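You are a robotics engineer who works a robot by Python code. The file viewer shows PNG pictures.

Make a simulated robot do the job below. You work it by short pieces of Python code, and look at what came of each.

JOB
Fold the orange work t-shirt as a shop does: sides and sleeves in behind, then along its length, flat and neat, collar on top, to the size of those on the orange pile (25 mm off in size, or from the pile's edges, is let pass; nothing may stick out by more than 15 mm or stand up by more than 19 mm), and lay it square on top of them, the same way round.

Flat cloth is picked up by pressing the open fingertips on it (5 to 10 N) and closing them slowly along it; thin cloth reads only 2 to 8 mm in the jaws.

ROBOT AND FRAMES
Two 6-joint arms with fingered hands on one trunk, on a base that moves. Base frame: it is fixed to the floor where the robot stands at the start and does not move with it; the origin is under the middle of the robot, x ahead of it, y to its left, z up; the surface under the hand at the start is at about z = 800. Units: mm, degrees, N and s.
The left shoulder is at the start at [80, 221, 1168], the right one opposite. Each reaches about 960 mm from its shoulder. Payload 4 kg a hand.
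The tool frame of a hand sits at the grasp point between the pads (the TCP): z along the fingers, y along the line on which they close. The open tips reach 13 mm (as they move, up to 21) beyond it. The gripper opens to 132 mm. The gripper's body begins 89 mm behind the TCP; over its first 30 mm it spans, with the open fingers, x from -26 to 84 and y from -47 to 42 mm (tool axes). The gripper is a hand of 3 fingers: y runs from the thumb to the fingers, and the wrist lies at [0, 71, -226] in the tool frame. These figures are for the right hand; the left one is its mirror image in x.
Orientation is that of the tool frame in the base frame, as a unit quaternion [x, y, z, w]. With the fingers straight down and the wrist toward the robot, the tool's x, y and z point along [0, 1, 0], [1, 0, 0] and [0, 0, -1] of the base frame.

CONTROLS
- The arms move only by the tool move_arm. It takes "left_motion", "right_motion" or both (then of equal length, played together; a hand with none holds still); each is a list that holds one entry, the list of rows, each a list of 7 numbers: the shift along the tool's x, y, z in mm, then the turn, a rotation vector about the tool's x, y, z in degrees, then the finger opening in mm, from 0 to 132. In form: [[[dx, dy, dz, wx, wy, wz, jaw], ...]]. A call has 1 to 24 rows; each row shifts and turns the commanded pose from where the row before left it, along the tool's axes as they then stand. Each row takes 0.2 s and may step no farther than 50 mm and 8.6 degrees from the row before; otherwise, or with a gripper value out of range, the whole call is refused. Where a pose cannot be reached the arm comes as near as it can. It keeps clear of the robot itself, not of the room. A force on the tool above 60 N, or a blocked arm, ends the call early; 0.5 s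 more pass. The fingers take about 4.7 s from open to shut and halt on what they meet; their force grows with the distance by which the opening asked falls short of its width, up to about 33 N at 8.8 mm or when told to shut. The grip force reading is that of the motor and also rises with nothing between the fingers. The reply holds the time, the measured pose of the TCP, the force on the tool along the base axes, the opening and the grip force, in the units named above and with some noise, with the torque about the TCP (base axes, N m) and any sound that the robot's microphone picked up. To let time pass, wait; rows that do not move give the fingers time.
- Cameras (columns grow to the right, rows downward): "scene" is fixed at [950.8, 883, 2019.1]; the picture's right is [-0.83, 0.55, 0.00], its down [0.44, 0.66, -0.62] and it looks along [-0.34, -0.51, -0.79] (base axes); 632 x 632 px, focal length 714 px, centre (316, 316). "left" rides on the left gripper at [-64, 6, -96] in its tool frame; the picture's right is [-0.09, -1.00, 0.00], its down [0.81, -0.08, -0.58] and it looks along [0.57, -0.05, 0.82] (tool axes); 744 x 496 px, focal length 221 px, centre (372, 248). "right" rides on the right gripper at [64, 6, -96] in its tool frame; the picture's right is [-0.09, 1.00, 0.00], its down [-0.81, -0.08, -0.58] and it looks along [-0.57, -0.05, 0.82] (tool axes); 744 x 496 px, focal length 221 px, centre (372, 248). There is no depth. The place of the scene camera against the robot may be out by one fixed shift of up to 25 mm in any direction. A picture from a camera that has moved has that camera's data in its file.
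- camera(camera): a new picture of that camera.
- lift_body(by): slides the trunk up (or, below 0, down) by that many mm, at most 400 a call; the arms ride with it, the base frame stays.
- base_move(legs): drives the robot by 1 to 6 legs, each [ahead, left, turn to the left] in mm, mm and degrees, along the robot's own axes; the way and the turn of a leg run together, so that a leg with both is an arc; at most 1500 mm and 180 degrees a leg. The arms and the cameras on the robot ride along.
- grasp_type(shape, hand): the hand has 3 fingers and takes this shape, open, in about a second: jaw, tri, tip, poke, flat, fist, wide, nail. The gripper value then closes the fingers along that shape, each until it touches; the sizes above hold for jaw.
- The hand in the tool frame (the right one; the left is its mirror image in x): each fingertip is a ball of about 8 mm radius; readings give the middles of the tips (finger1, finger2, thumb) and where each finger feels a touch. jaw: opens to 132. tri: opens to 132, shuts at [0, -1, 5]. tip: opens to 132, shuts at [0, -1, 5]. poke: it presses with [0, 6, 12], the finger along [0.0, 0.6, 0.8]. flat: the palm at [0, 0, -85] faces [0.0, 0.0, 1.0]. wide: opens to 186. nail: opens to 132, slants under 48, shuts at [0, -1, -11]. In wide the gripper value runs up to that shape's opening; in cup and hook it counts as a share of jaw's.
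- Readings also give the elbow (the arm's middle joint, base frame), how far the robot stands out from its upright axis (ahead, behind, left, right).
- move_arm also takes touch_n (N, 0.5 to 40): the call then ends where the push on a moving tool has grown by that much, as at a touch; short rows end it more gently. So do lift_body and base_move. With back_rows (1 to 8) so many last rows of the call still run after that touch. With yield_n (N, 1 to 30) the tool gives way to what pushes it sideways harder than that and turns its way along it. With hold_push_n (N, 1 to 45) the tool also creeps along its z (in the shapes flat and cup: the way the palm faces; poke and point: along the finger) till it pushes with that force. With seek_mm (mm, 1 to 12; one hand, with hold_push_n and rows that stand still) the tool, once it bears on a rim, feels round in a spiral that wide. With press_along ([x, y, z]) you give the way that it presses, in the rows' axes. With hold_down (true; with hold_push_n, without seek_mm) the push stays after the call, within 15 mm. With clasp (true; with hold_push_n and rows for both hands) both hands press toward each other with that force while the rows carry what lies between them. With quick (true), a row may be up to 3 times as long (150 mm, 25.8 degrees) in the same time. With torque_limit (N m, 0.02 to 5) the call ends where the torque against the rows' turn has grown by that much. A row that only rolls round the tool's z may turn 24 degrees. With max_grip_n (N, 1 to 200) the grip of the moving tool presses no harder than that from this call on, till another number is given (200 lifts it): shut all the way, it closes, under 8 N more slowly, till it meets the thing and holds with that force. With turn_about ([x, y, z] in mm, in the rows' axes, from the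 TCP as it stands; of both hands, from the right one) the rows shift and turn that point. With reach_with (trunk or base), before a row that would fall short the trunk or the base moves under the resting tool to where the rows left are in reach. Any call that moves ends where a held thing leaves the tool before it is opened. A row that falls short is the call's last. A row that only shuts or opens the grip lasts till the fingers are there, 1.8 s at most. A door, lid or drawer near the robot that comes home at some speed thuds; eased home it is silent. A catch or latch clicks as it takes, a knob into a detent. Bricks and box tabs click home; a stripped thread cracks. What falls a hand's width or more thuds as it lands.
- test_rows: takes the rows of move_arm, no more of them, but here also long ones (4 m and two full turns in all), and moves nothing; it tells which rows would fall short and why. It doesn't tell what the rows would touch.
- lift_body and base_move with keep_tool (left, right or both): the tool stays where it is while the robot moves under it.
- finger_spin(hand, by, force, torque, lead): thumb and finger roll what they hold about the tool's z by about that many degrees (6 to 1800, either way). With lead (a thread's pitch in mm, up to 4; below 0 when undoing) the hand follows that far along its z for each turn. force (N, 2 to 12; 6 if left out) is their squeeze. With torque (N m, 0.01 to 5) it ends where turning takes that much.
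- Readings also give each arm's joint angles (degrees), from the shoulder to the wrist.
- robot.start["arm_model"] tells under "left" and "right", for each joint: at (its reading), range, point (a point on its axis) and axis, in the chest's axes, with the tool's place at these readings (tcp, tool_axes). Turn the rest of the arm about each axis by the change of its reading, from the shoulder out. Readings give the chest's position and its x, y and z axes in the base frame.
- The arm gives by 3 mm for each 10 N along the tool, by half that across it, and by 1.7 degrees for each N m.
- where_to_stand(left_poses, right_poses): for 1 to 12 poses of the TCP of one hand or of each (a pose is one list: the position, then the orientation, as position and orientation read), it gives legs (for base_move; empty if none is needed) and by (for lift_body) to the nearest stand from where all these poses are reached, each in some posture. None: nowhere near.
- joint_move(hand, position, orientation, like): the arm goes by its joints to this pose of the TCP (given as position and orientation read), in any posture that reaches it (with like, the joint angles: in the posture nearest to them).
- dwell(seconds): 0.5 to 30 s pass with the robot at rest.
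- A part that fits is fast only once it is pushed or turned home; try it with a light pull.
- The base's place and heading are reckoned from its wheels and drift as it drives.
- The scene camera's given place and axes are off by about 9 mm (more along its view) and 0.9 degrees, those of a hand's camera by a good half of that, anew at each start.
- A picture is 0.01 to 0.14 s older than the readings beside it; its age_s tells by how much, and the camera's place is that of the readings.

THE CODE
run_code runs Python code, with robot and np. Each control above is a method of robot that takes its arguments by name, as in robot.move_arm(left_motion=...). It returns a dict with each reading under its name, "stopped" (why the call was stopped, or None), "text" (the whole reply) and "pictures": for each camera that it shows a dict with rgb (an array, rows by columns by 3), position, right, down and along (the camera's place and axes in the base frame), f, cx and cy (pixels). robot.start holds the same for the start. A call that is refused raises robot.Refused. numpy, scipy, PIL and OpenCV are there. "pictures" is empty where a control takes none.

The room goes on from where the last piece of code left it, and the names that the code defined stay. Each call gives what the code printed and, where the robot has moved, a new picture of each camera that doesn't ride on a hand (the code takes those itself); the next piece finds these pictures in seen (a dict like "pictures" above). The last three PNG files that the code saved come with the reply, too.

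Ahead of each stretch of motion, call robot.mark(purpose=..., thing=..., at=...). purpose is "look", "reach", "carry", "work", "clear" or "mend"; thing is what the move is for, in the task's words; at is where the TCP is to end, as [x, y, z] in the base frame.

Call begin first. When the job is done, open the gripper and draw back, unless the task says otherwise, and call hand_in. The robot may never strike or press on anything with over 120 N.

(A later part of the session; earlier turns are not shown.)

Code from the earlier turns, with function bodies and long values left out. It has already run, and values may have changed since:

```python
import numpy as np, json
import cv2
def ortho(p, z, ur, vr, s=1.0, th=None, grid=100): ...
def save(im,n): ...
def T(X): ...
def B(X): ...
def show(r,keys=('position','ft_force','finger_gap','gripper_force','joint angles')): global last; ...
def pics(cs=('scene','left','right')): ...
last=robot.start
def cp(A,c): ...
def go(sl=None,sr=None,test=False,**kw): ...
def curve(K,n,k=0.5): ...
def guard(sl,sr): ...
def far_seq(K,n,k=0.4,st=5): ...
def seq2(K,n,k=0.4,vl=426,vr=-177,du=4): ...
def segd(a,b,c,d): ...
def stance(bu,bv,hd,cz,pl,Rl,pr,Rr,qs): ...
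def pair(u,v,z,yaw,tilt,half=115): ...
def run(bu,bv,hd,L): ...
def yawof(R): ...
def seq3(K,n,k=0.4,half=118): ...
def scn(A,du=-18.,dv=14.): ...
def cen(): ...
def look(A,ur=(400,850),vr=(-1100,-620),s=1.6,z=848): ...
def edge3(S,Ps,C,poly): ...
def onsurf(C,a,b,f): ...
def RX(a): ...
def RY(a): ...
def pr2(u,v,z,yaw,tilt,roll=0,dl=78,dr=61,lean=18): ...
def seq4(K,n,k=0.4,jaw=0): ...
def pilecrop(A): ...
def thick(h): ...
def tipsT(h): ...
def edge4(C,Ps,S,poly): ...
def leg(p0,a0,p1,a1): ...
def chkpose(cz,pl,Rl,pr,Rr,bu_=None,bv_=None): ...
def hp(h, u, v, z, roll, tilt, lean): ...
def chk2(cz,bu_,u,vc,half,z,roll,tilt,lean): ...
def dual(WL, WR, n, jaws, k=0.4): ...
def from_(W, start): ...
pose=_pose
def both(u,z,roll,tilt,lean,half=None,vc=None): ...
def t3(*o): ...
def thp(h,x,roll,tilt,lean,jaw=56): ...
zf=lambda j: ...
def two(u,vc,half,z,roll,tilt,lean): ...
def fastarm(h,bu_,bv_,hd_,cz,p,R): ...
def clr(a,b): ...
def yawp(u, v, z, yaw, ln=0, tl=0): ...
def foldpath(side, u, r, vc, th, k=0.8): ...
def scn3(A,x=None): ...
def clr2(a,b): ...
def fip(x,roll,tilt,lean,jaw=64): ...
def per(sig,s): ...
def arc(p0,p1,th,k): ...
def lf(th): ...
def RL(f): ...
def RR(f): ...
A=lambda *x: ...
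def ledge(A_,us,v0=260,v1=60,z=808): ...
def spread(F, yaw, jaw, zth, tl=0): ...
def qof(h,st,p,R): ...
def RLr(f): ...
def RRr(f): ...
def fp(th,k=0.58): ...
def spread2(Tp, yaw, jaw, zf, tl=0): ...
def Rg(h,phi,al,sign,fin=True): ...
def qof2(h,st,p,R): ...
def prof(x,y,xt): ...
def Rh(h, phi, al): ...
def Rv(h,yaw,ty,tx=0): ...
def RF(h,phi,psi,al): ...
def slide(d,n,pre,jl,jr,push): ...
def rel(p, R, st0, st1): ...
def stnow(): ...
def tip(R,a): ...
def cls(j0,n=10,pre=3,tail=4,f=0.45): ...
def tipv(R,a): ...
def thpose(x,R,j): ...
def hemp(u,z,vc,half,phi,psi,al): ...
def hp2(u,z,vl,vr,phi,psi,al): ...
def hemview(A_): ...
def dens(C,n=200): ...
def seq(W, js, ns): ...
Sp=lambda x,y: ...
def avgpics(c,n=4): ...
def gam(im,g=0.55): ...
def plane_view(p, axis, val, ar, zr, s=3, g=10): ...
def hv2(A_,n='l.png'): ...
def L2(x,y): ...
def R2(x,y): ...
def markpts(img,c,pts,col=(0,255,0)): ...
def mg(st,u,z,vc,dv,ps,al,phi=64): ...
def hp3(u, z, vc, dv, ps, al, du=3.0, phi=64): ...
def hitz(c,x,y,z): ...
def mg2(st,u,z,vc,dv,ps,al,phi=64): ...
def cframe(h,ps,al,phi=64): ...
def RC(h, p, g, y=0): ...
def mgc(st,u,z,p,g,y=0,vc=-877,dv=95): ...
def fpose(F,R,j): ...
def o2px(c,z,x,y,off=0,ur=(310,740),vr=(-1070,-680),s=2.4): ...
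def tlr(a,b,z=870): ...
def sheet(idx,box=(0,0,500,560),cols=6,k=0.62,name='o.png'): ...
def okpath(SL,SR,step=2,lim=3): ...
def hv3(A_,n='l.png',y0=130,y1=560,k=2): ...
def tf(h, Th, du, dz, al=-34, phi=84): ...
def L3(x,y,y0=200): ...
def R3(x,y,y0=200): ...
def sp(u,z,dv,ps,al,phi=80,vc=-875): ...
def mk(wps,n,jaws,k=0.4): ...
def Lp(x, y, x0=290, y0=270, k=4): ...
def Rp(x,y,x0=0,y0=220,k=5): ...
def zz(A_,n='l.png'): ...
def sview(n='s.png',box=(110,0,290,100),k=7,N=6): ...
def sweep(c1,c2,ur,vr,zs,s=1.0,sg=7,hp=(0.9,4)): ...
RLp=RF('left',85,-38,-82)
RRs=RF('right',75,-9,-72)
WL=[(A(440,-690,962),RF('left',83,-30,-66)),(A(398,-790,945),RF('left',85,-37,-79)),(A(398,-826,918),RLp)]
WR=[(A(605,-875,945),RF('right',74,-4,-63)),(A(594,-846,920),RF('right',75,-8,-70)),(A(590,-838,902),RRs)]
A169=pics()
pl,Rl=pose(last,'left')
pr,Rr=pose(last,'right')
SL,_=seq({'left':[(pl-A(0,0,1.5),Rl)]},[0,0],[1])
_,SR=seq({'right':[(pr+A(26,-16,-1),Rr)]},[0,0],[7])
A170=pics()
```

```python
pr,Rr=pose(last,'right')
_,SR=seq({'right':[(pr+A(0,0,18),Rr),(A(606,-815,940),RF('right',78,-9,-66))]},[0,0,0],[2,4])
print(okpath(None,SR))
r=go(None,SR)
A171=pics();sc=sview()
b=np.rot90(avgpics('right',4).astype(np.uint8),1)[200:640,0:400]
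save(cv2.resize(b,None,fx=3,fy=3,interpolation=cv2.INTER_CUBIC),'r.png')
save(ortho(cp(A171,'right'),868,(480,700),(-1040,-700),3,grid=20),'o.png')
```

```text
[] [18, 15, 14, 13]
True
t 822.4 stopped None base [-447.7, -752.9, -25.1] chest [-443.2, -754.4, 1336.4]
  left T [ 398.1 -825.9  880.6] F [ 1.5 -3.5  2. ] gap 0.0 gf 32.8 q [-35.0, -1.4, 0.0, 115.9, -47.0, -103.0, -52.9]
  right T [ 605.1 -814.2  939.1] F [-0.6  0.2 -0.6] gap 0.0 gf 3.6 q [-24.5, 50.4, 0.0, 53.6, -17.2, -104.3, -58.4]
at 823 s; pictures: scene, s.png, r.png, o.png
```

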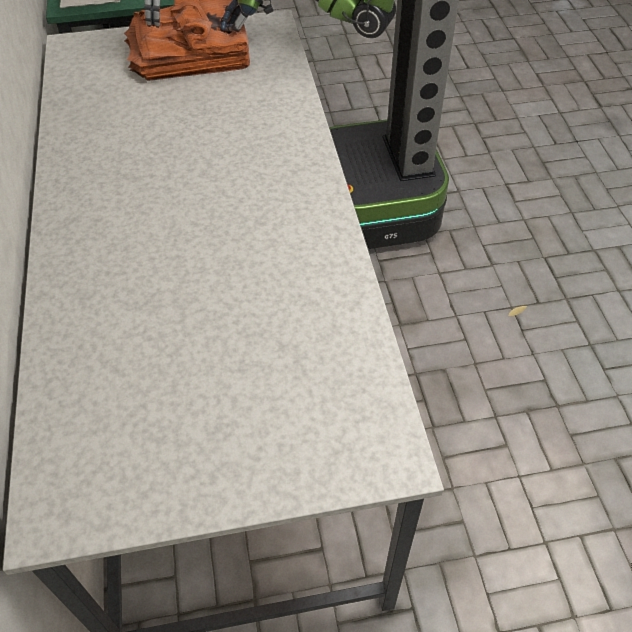

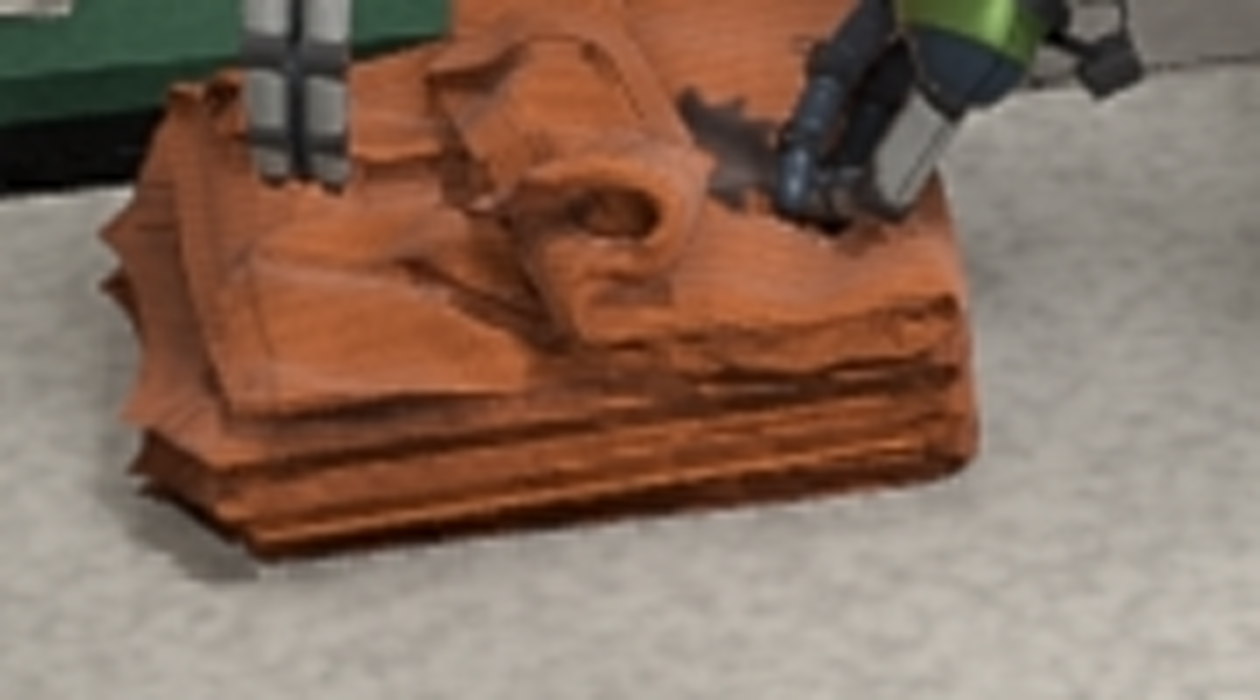

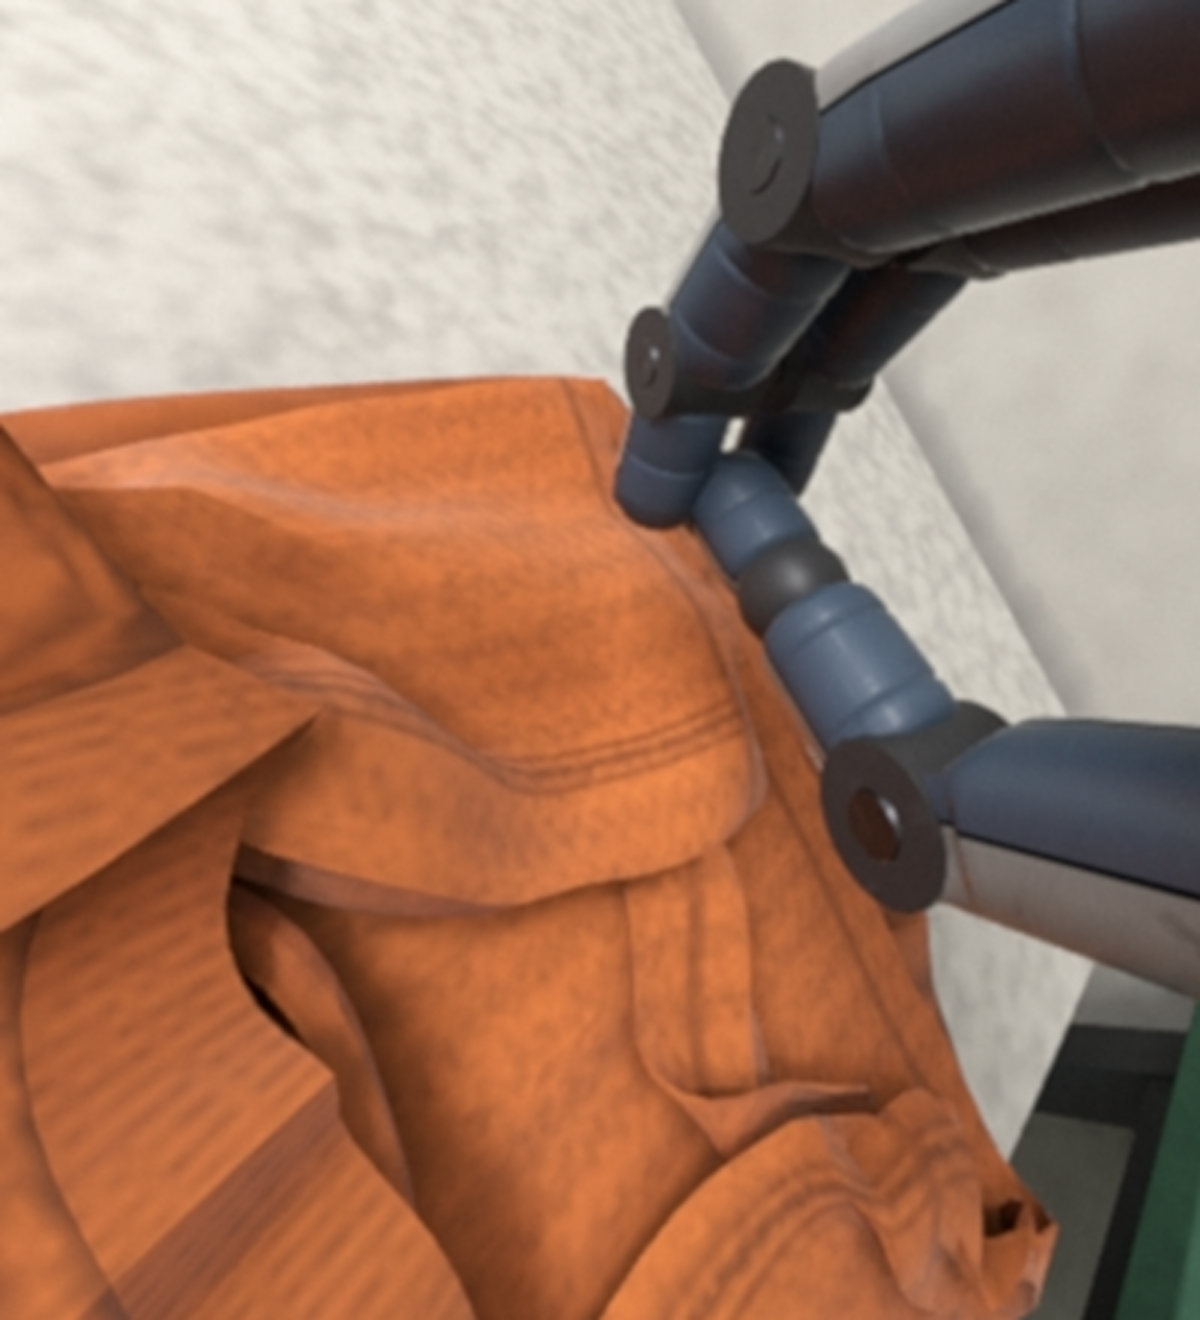

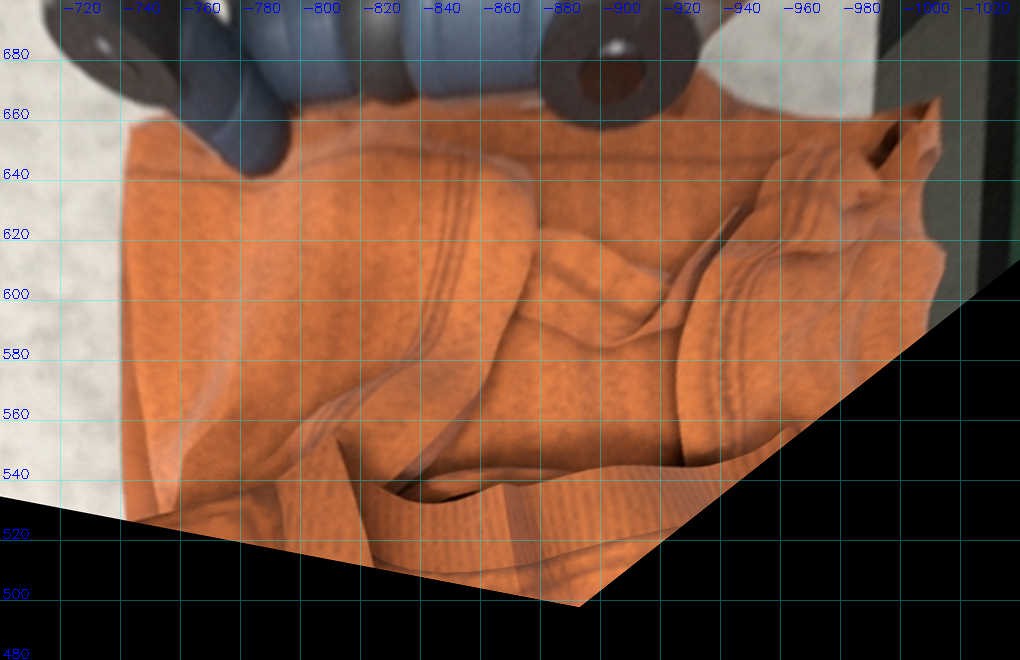

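```python
r=robot.lift_body(by=45);show(r);st=stnow()
RLs=RF('left',88,-2,-74);RRs=RF('right',62,-5,-72)
WL=[(A(440,-770,972),RF('left',86,-28,-76)),(A(520,-770,975),RF('left',87,-12,-74)),(A(574,-780,925),RLs)]
WR=[(A(606,-880,975),RF('right',72,-8,-68)),(A(606,-940,960),RF('right',66,-6,-70)),(A(606,-966,935),RRs)]
SL,SR=seq({'left':WL,'right':WR},{'left':[0,0,0,0],'right':[0,0,0,0]},[4,4,5])
print(qof2('left',st,A(574,-780,878),RLs),A(574,-780,878)+RLs@A(-64,6,-96),qof2('right',st,A(650,-945,878),RRs))
if okpath(SL,SR) and guard(SL,SR):
    robot.mark(purpose='mend',thing='orange t-shirt: smooth the hem flaps',at=list(B(A(574,-780,878))))
    r=go(SL,SR)
    A172=pics();hv3(A172,y0=200,y1=640)
    save(np.hstack([ortho(cp(A172,'left'),872,(500,700),(-900,-700),4,grid=20),ortho(cp(A172,'right'),875,(500,700),(-1060,-860),4,grid=20)]),'o.png')
```

```text
t 824.0 stopped None base [-447.7, -752.9, -25.1] chest [-442.6, -754.5, 1381.0]
  left T [ 398.1 -826.2  924.5] F [ 0.8 -2.3 -1.1] gap 0.0 gf 3.3 q [-35.2, -1.4, 0.0, 115.8, -47.0, -103.1, -52.9]
  right T [ 605.7 -814.8  983.3] F [-0.2  1.  -0.4] gap 0.0 gf 2.8 q [-24.4, 50.3, 0.0, 53.7, -17.2, -104.2, -58.5]
(16, [-11.0, 40.0, 56.0, -24.0, -99.0, -78.0]) [ 506.1 -761.6  969.6] (-8, [-14.0, 63.0, 12.0, -18.0, -83.0, -45.0])
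[12, 10, 6, 3, 2, 5, 9, 9] [11, 9, 8, 7, 6, 7, 8, 8]
at 824 s; pictures: scene
```

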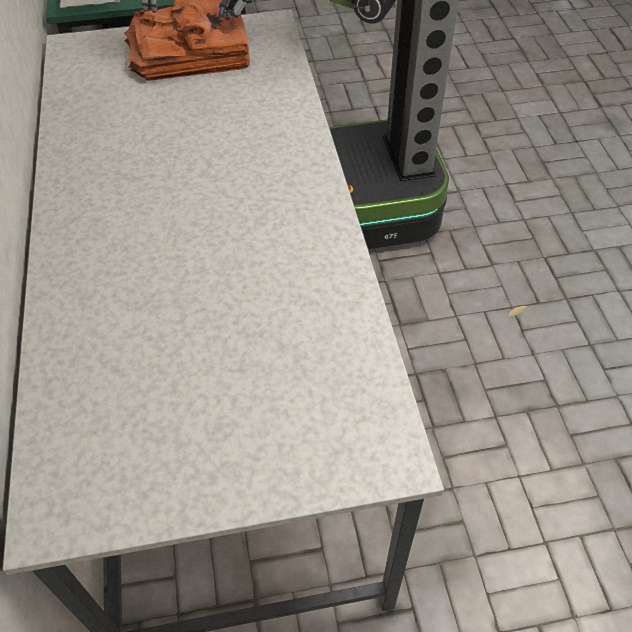

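```python
RRs=RF('right',62,-10,-68)
WL=[(A(440,-760,972),RF('left',86,-32,-76)),(A(525,-755,975),RF('left',87,-18,-74)),(A(574,-780,925),RLs)]
WR=[(A(606,-880,975),RF('right',72,-9,-68)),(A(606,-940,960),RF('right',66,-10,-68)),(A(606,-966,935),RRs)]
SL,SR=seq({'left':WL,'right':WR},{'left':[0,0,0,0],'right':[0,0,0,0]},[4,4,5])
print(qof2('right',st,A(650,-945,878),RRs))
if okpath(SL,SR) and guard(SL,SR):
    robot.mark(purpose='mend',thing='orange t-shirt: smooth the hem flaps',at=list(B(A(574,-780,878))))
    r=go(SL,SR)
    A172=pics();hv3(A172,y0=200,y1=640)
    save(np.hstack([ortho(cp(A172,'left'),872,(500,700),(-900,-700),4,grid=20),ortho(cp(A172,'right'),875,(500,700),(-1060,-860),4,grid=20)]),'o.png')
```

```text
(23, [-13.0, 56.0, 25.0, -16.0, -83.0, -47.0])
[13, 13, 11, 8, 6, 6, 9, 9] [12, 10, 8, 8, 9, 9, 10, 10]
t 827.4 stopped None base [-447.7, -752.9, -25.1] chest [-442.0, -755.2, 1381.0]
  left T [ 574.1 -780.1  926. ] F [-0.2 -0.1  1.7] gap 0.0 gf 3.1 q [-11.1, 39.1, 0.0, 65.8, -25.1, -107.4, -81.6]
  right T [ 606.  -965.5  935.3] F [-0.2  0.8  0.1] gap 0.0 gf 9.4 q [-12.2, 39.2, 0.0, 66.1, -16.4, -106.0, -55.1]
at 827 s; pictures: scene, l.png, o.png
```

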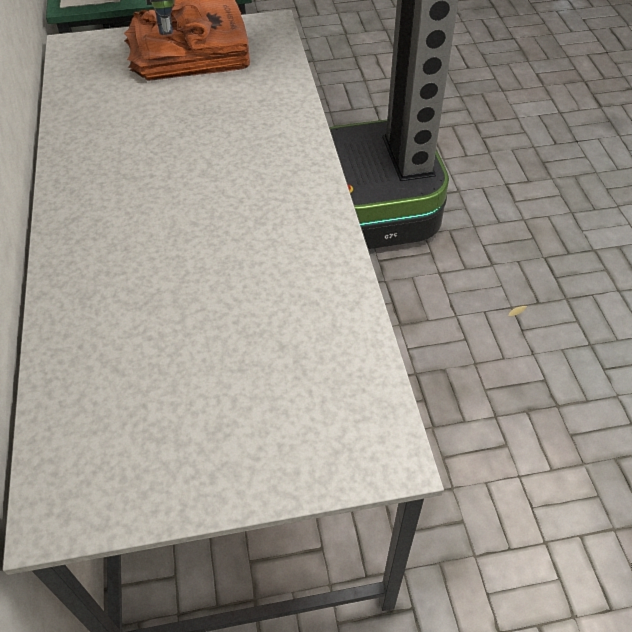

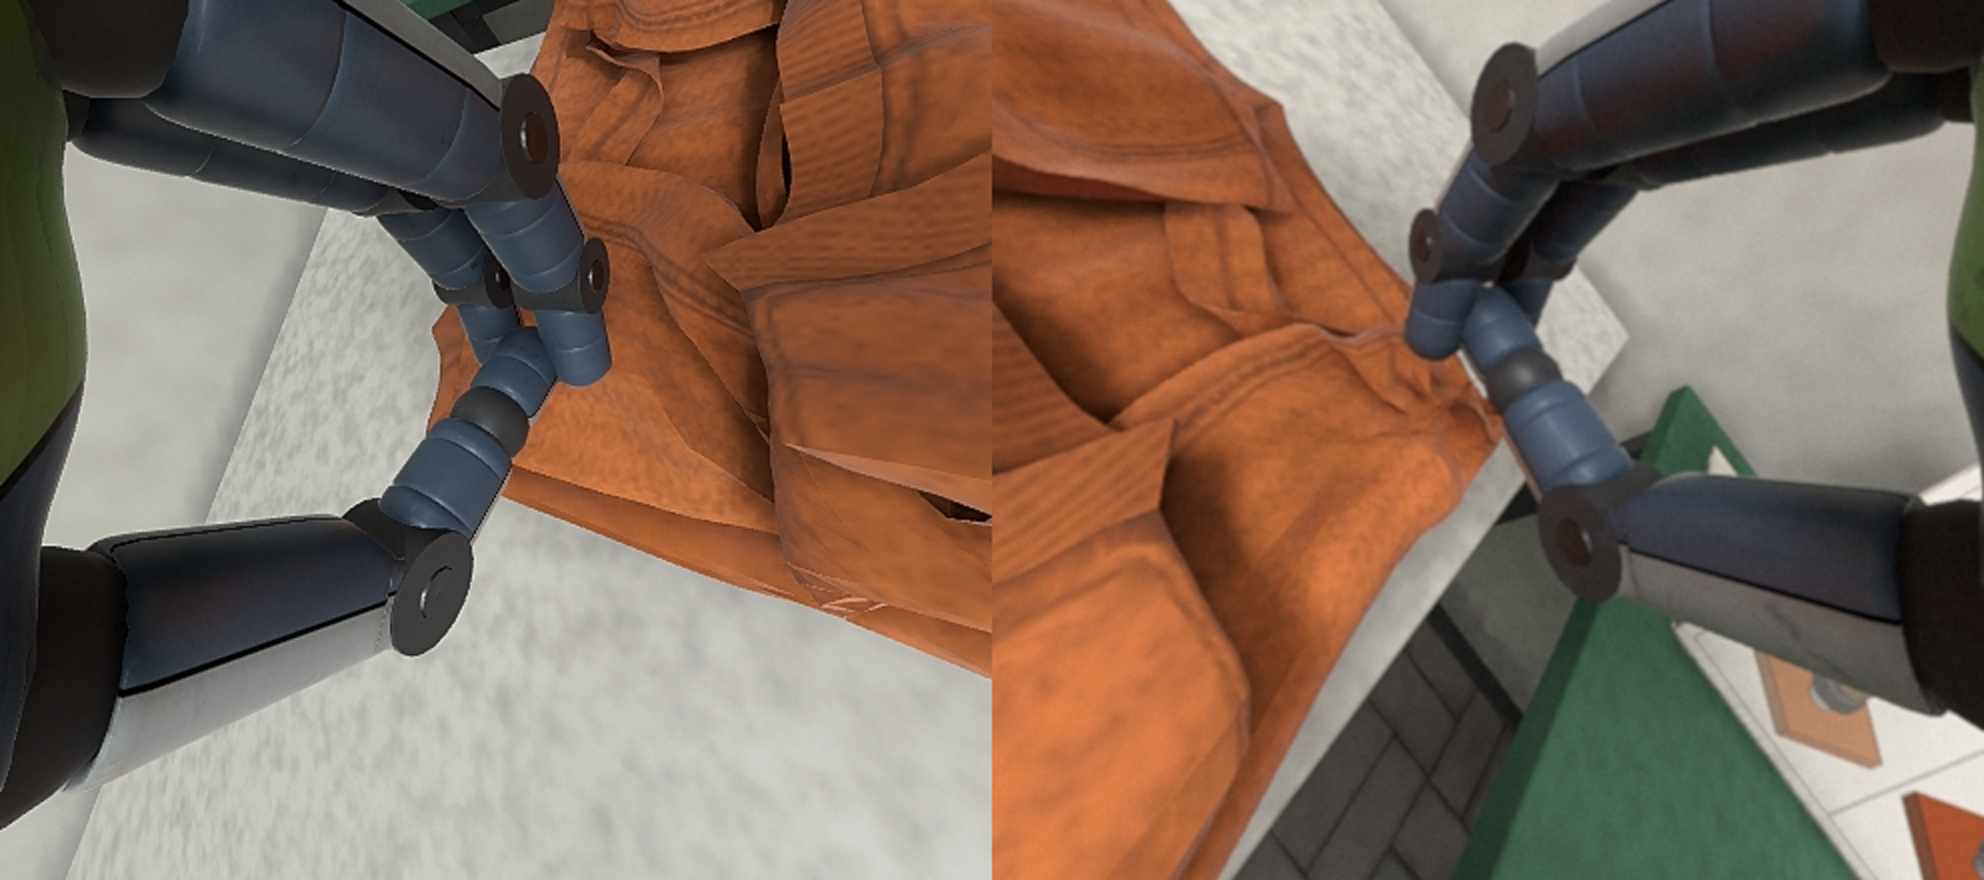

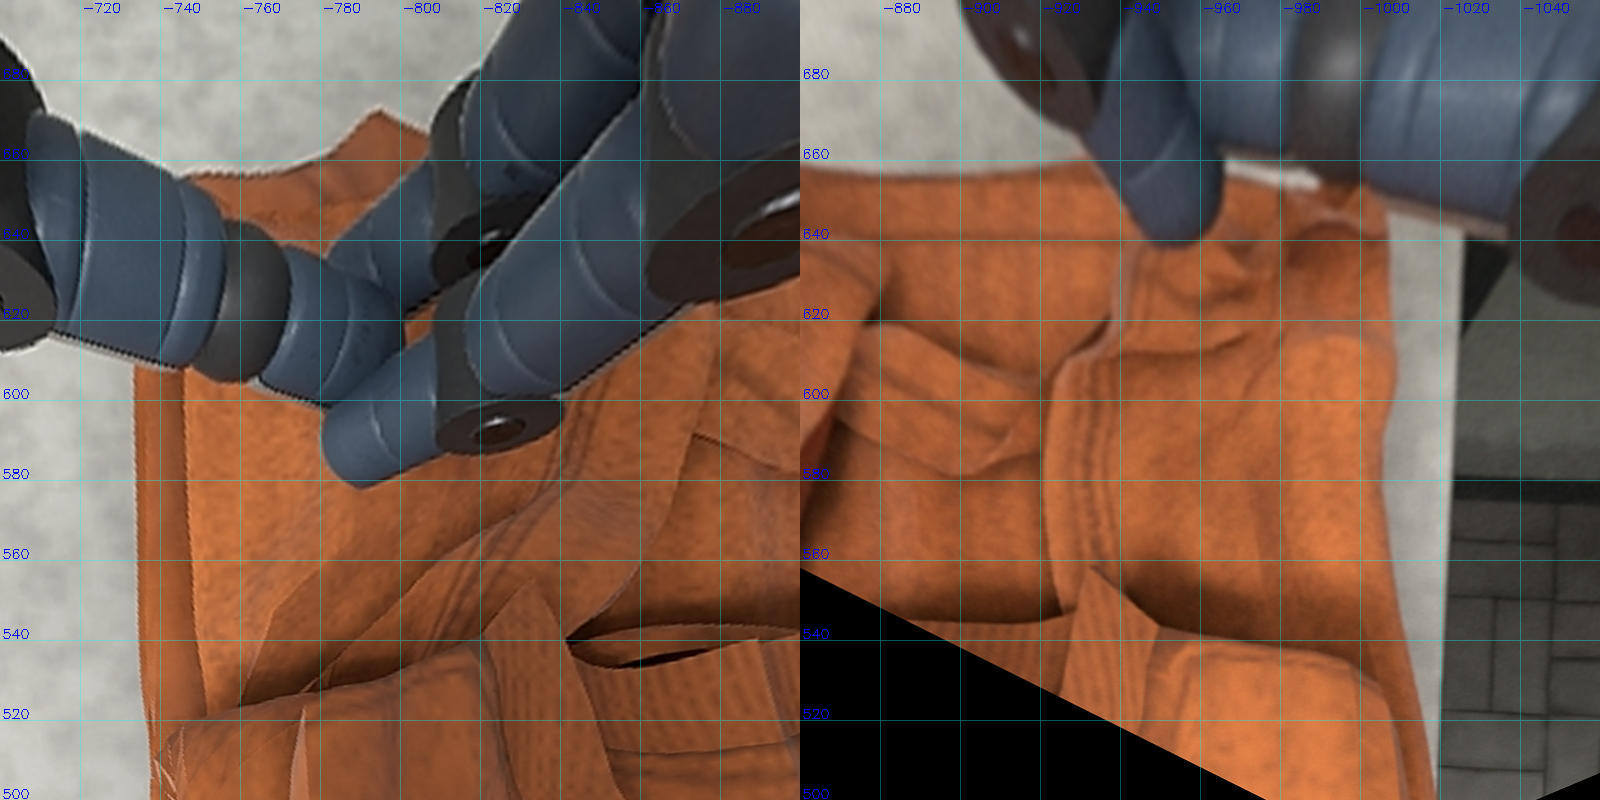

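```python
WL=[(A(570,-784,890),RLs),(A(570,-782,878),RLs),(A(570,-772,877.5),RLs),(A(574,-774,900),RLs),(A(612,-802,908),RLs),(A(620,-808,888),RLs),(A(620,-807,876.5),RLs),(A(620,-799,876),RLs),(A(620,-798,915),RLs)]
WR=[(A(584,-958,892),RRs),(A(584,-958,880),RRs),(A(584,-958,879),RRs),(A(588,-958,900),RRs),(A(612,-958,906),RRs),(A(620,-957,890),RRs),(A(624,-956,879),RRs),(A(634,-952,877.5),RRs),(A(630,-955,915),RRs)]
SL,SR=seq({'left':WL,'right':WR},[0]*10,[3,2,3,2,3,2,2,3,3])
if okpath(SL,SR) and guard(SL,SR):
    r=go(SL,SR)
    A173=pics();hv3(A173,y0=200,y1=640);sc=sview()
```

```text
[11, 13, 15, 15, 14, 13, 19, 26, 22, 23, 27, 20, 20] [11, 14, 15, 16, 14, 13, 16, 20, 23, 25, 24, 18, 18]
t 833.6 stopped None base [-447.7, -752.9, -25.1] chest [-441.5, -755.6, 1381.0]
  left T [ 619.8 -797.5  914.9] F [-0.4 -0.1  1.2] gap 0.0 gf 3.5 q [-11.5, 49.7, 0.0, 44.4, -23.6, -98.0, -76.6]
  right T [ 630.3 -955.1  914.8] F [-0.1  0.7 -1.3] gap 0.0 gf 3.0 q [-12.8, 44.1, 0.0, 53.9, -16.0, -99.3, -52.1]
at 834 s; pictures: scene, l.png, s.png
```

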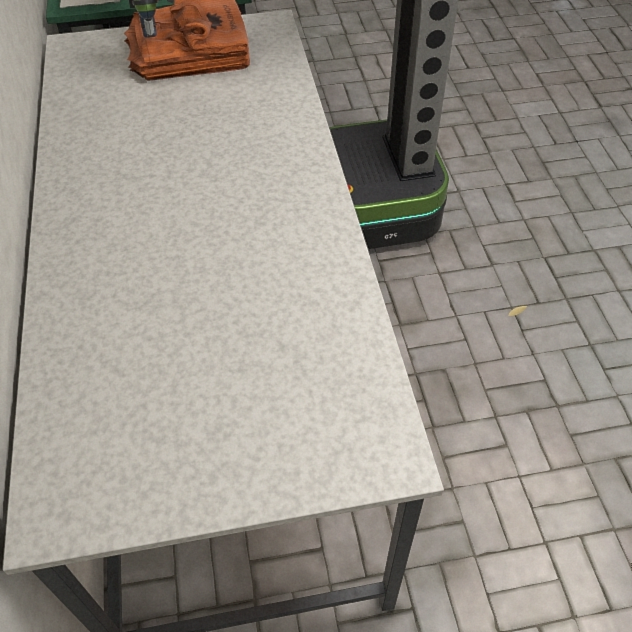

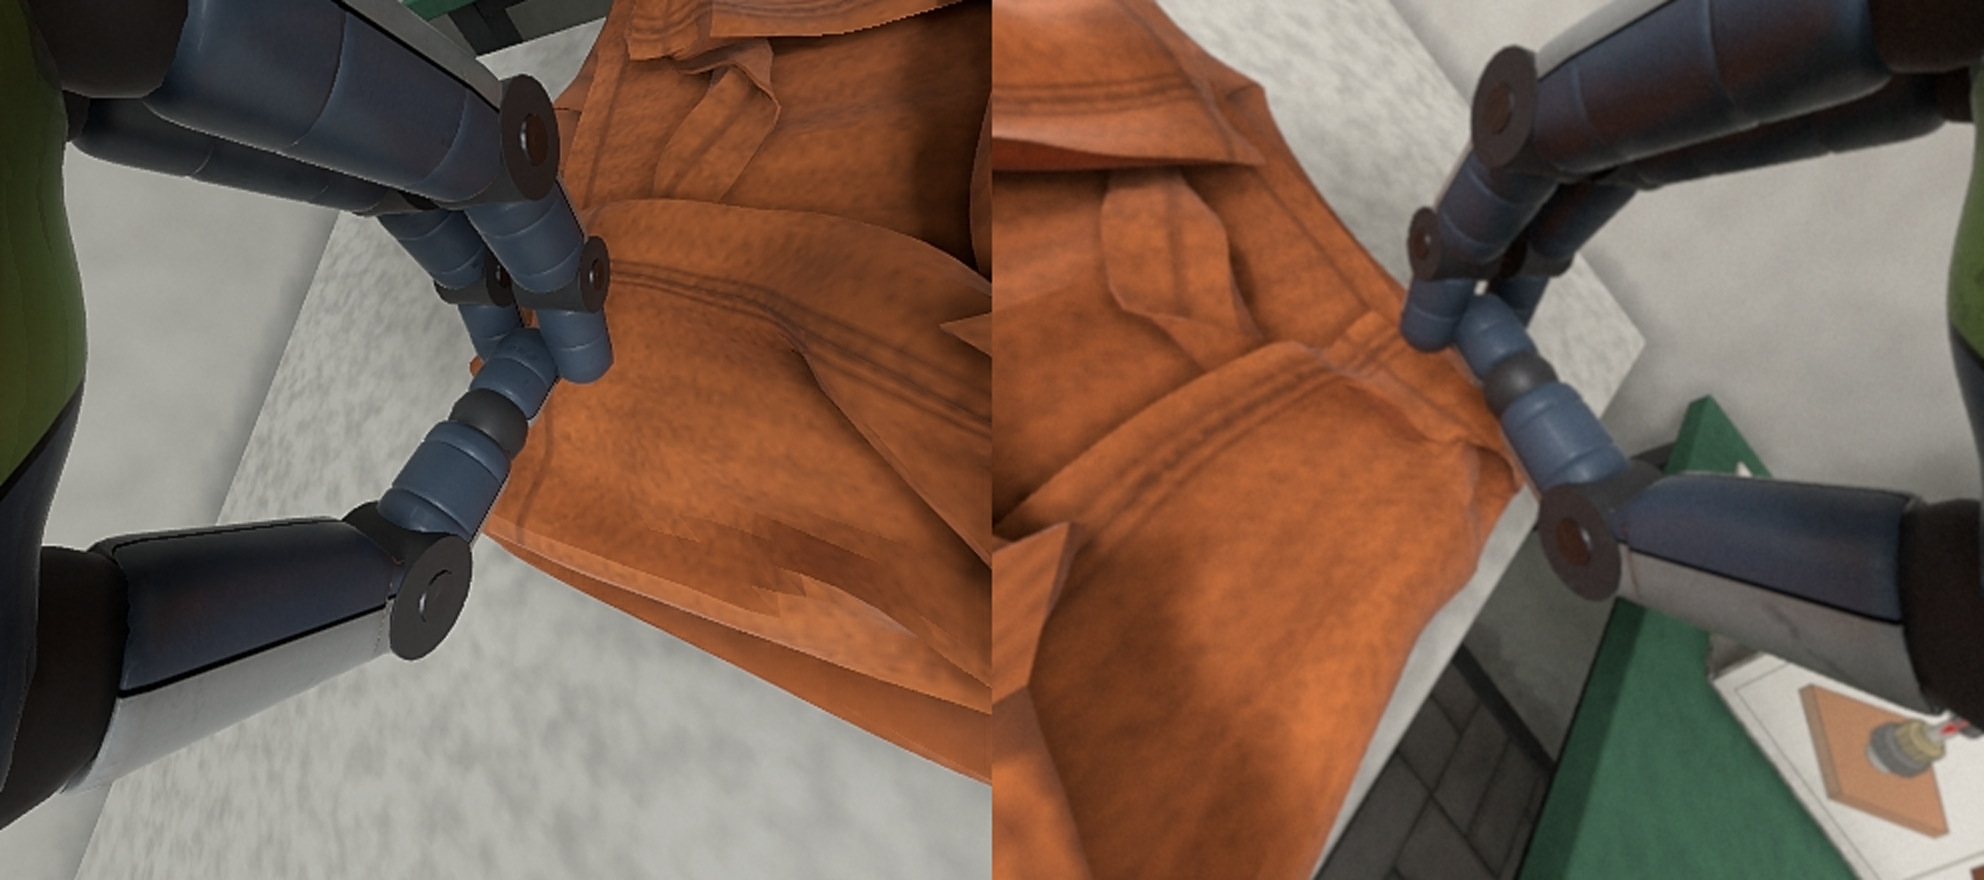

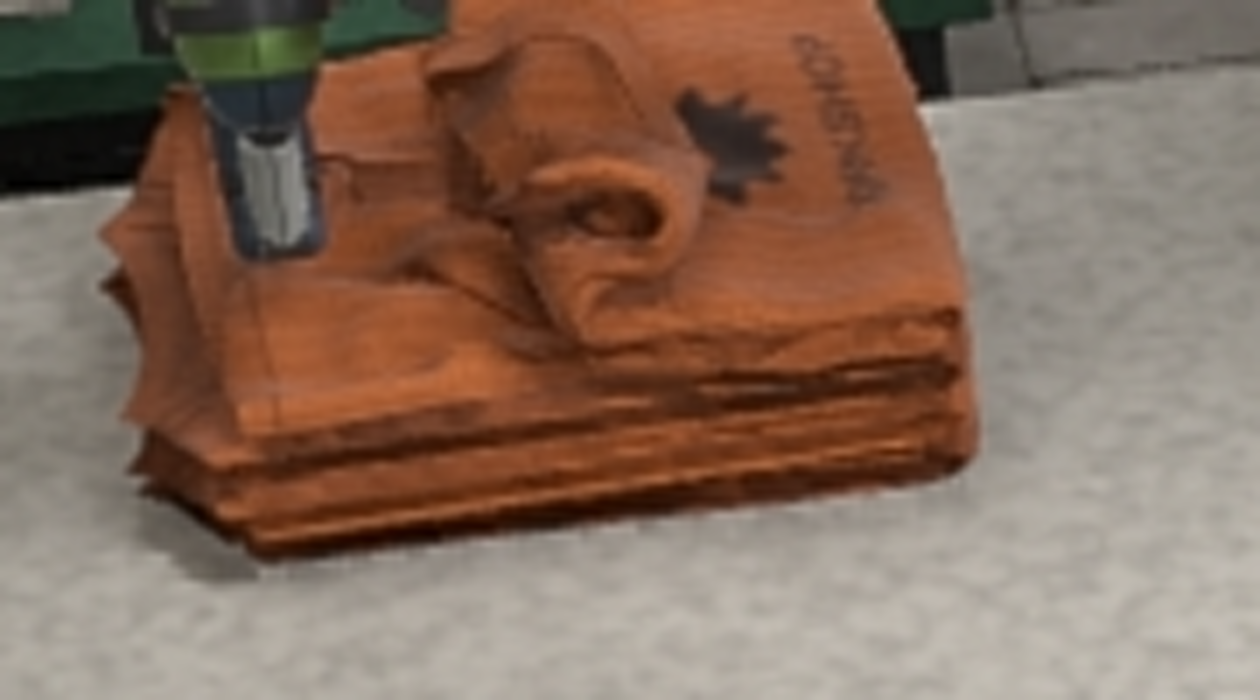

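```python
st=stnow()
for cz in (1381,1410,1430):
    s2=(st[0],st[1],st[2],cz)
    for ps in (0,-8):
        print(cz,ps,[qof2(h,s2,A(u,v,z),RF(h,82,ps,al))[0] for h,u,v,z,al in (('left',530,-720,975,-52),('right',535,-1045,965,-52),('left',500,-765,925,-46),('right',505,-995,910,-46),('left',500,-765,960,-46),('right',505,-995,960,-46),('left',642,-755,890,-46),('right',642,-993,890,-46))])
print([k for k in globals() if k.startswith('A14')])
save(ortho(cp(A172,'left'),915,(440,600),(-900,-720),4,grid=20),'o.png')
```

```text
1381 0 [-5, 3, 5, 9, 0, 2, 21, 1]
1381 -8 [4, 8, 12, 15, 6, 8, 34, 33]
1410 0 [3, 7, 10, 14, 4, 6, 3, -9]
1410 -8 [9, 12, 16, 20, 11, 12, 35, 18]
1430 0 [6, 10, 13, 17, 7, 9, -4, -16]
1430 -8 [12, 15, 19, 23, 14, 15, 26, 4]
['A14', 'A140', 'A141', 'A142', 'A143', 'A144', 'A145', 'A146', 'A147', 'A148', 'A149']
at 834 s; pictures: o.png
```

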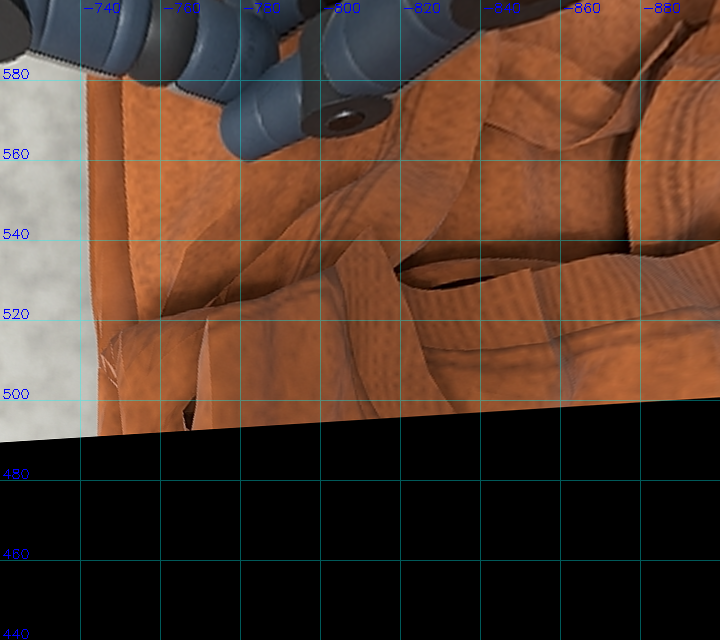

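```python
WL=[(A(600,-745,945),RF('left',85,-6,-62)),(A(525,-715,962),RF('left',82,-9,-52))]
WR=[(A(600,-1010,942),RF('right',72,-9,-60)),(A(530,-1048,950),RF('right',82,-9,-52))]
SL,SR=seq({'left':WL,'right':WR},[0,20,44],[4,5])
if okpath(SL,SR) and guard(SL,SR):
    robot.mark(purpose='mend',thing='orange t-shirt: shoulder corners',at=list(B(A(505,-770,920))))
    r=go(SL,SR)
    A174=pics();hv3(A174,y0=120,y1=620)
    save(np.hstack([ortho(cp(A174,'left'),915,(420,620),(-1060,-700),2.6,grid=20),ortho(cp(A174,'right'),915,(420,620),(-1060,-700),2.6,grid=20)]),'o.png')
```

```text
[17, 14, 12, 9, 7, 7] [17, 15, 14, 12, 10, 10]
t 836.0 stopped None base [-447.8, -752.9, -25.1] chest [-442.6, -755.1, 1381.0]
  left T [ 524.1 -715.1  962.6] F [-0.2  1.4  1.5] gap 43.8 gf 0.0 q [3.7, 23.5, 0.0, 95.0, -2.2, -109.4, -84.0]
  right T [  529.6 -1047.1   950.2] F [-0.4  1.  -0.4] gap 43.0 gf 0.2 q [2.2, 26.1, 0.0, 88.5, -1.5, -105.6, -86.5]
at 836 s; pictures: scene, l.png, o.png
```

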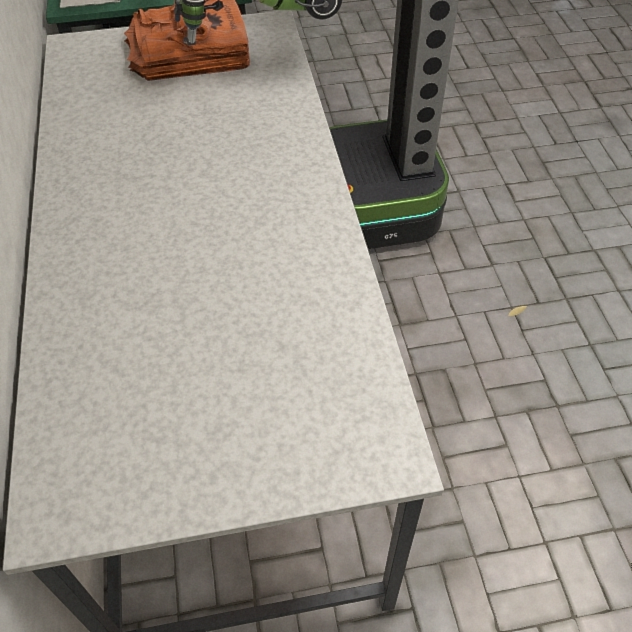

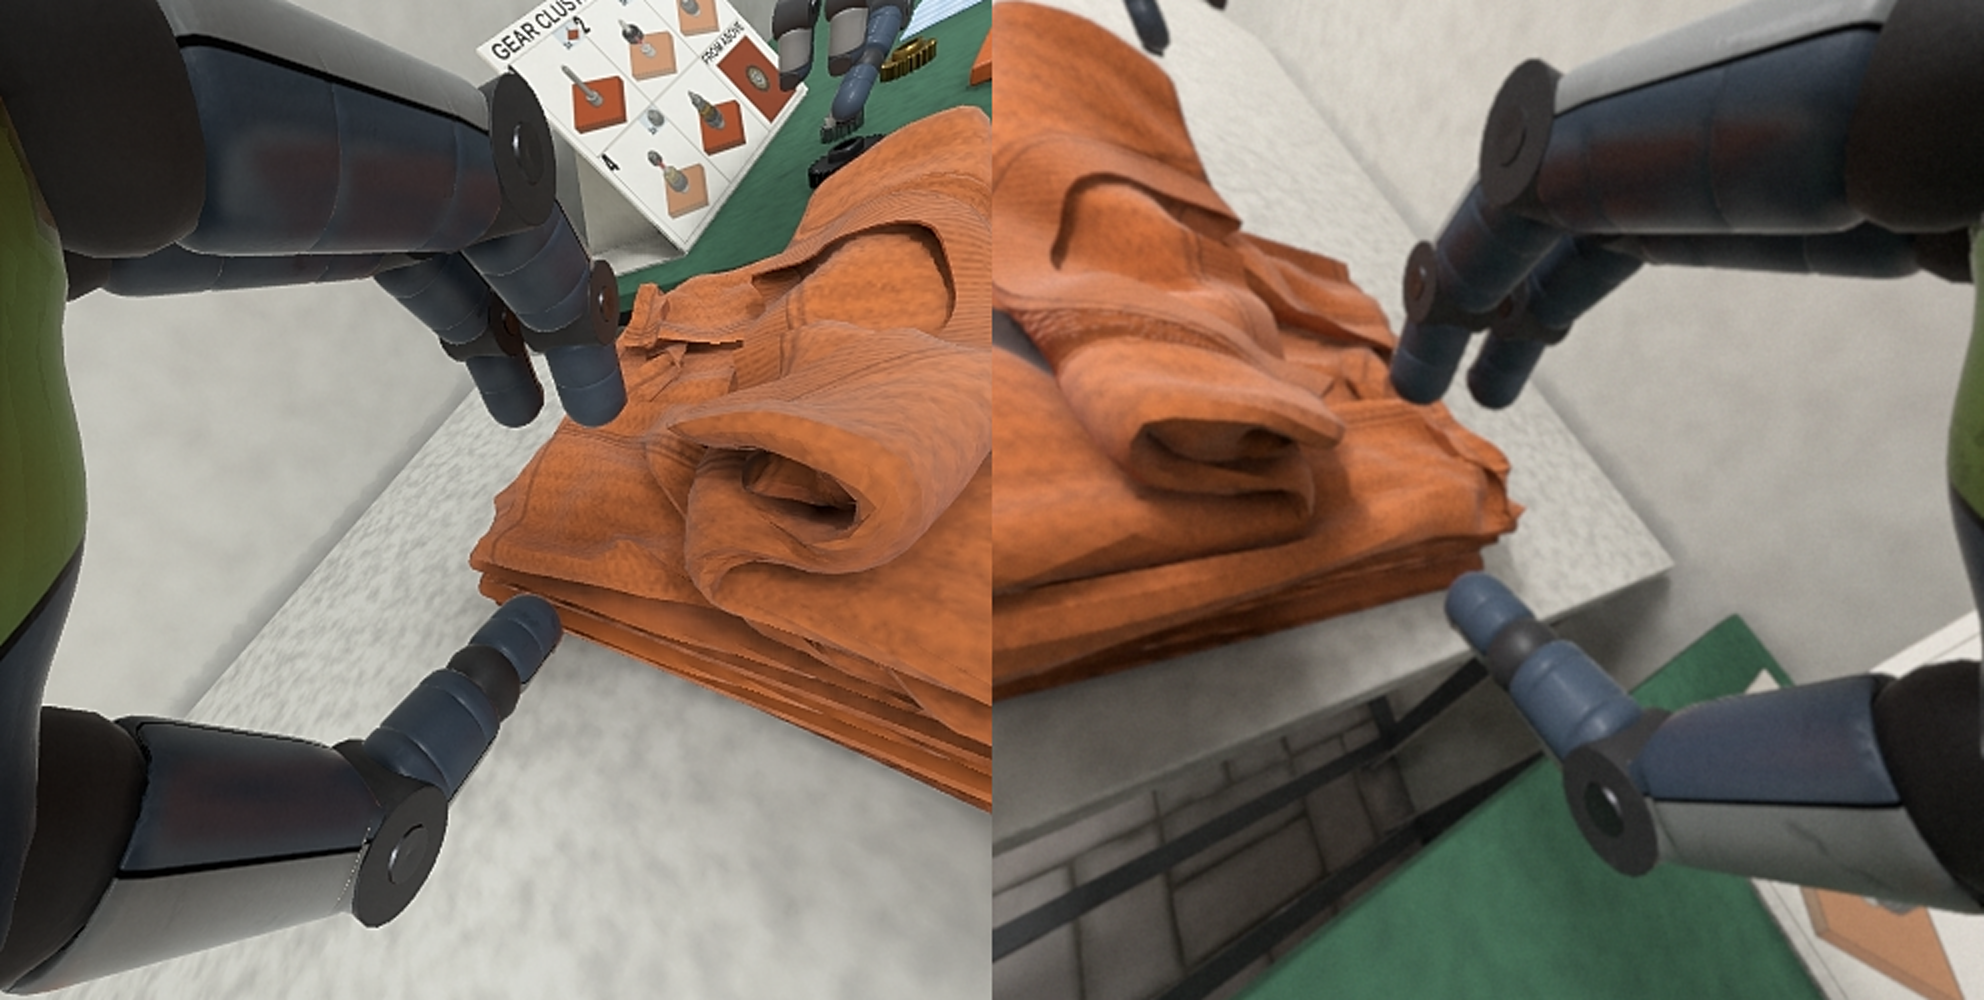

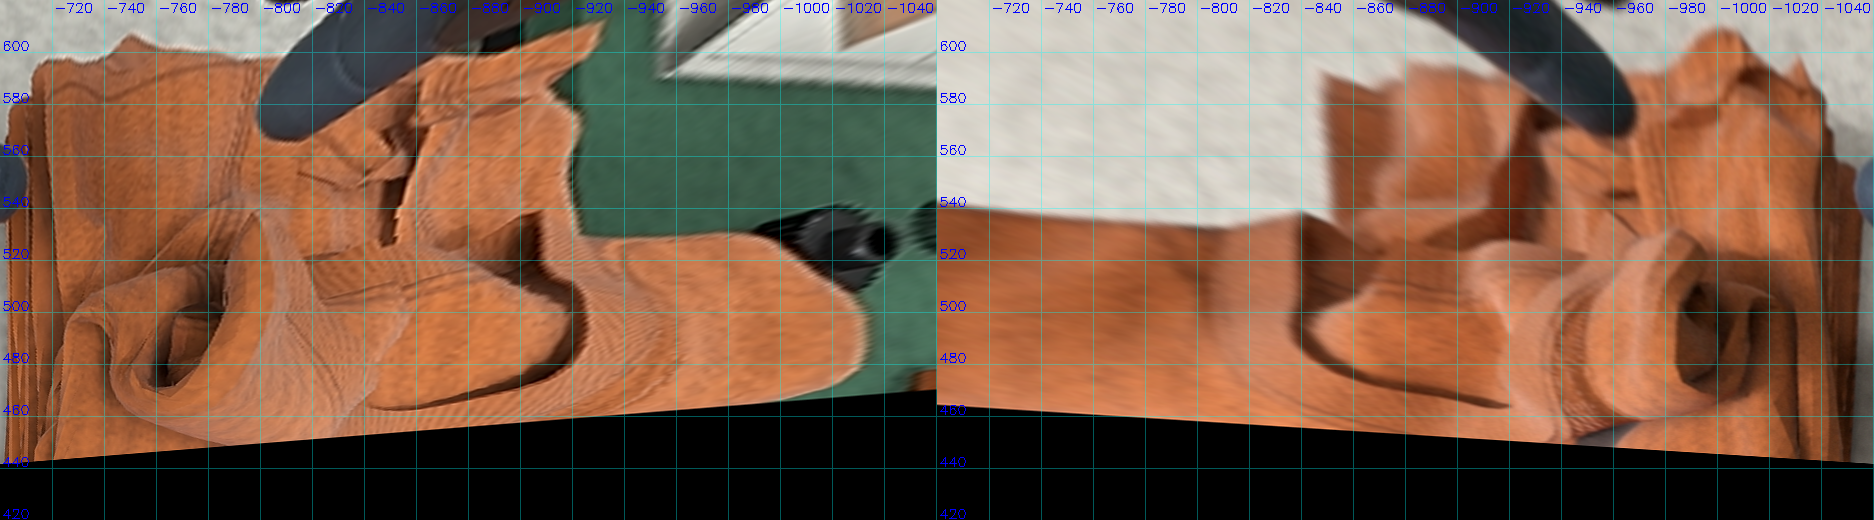

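```python
a=plane_view(cp(A174,'left'),'v',-770,(440,570),(860,960),6)
b=plane_view(cp(A174,'right'),'v',-1000,(440,570),(860,960),6)
save(np.hstack([a,b]),'p.png')
print(T(cp(A172,'left')['position']),T(cp(A172,'right')['position']),T(cp(A174,'left')['position']),T(cp(A174,'right')['position']))
save(np.hstack([ortho(cp(A172,'left'),932,(460,570),(-860,-730),6,grid=10),ortho(cp(A172,'right'),915,(460,570),(-1040,-910),6,grid=10)]),'o.png')
```

```text
[ 514.5 -761.6 1020.8] [ 519.4 -964.3 1012.1] [ 448.8 -668.8 1034.2] [  447.1 -1093.4  1016.4]
at 836 s; pictures: p.png, o.png
```

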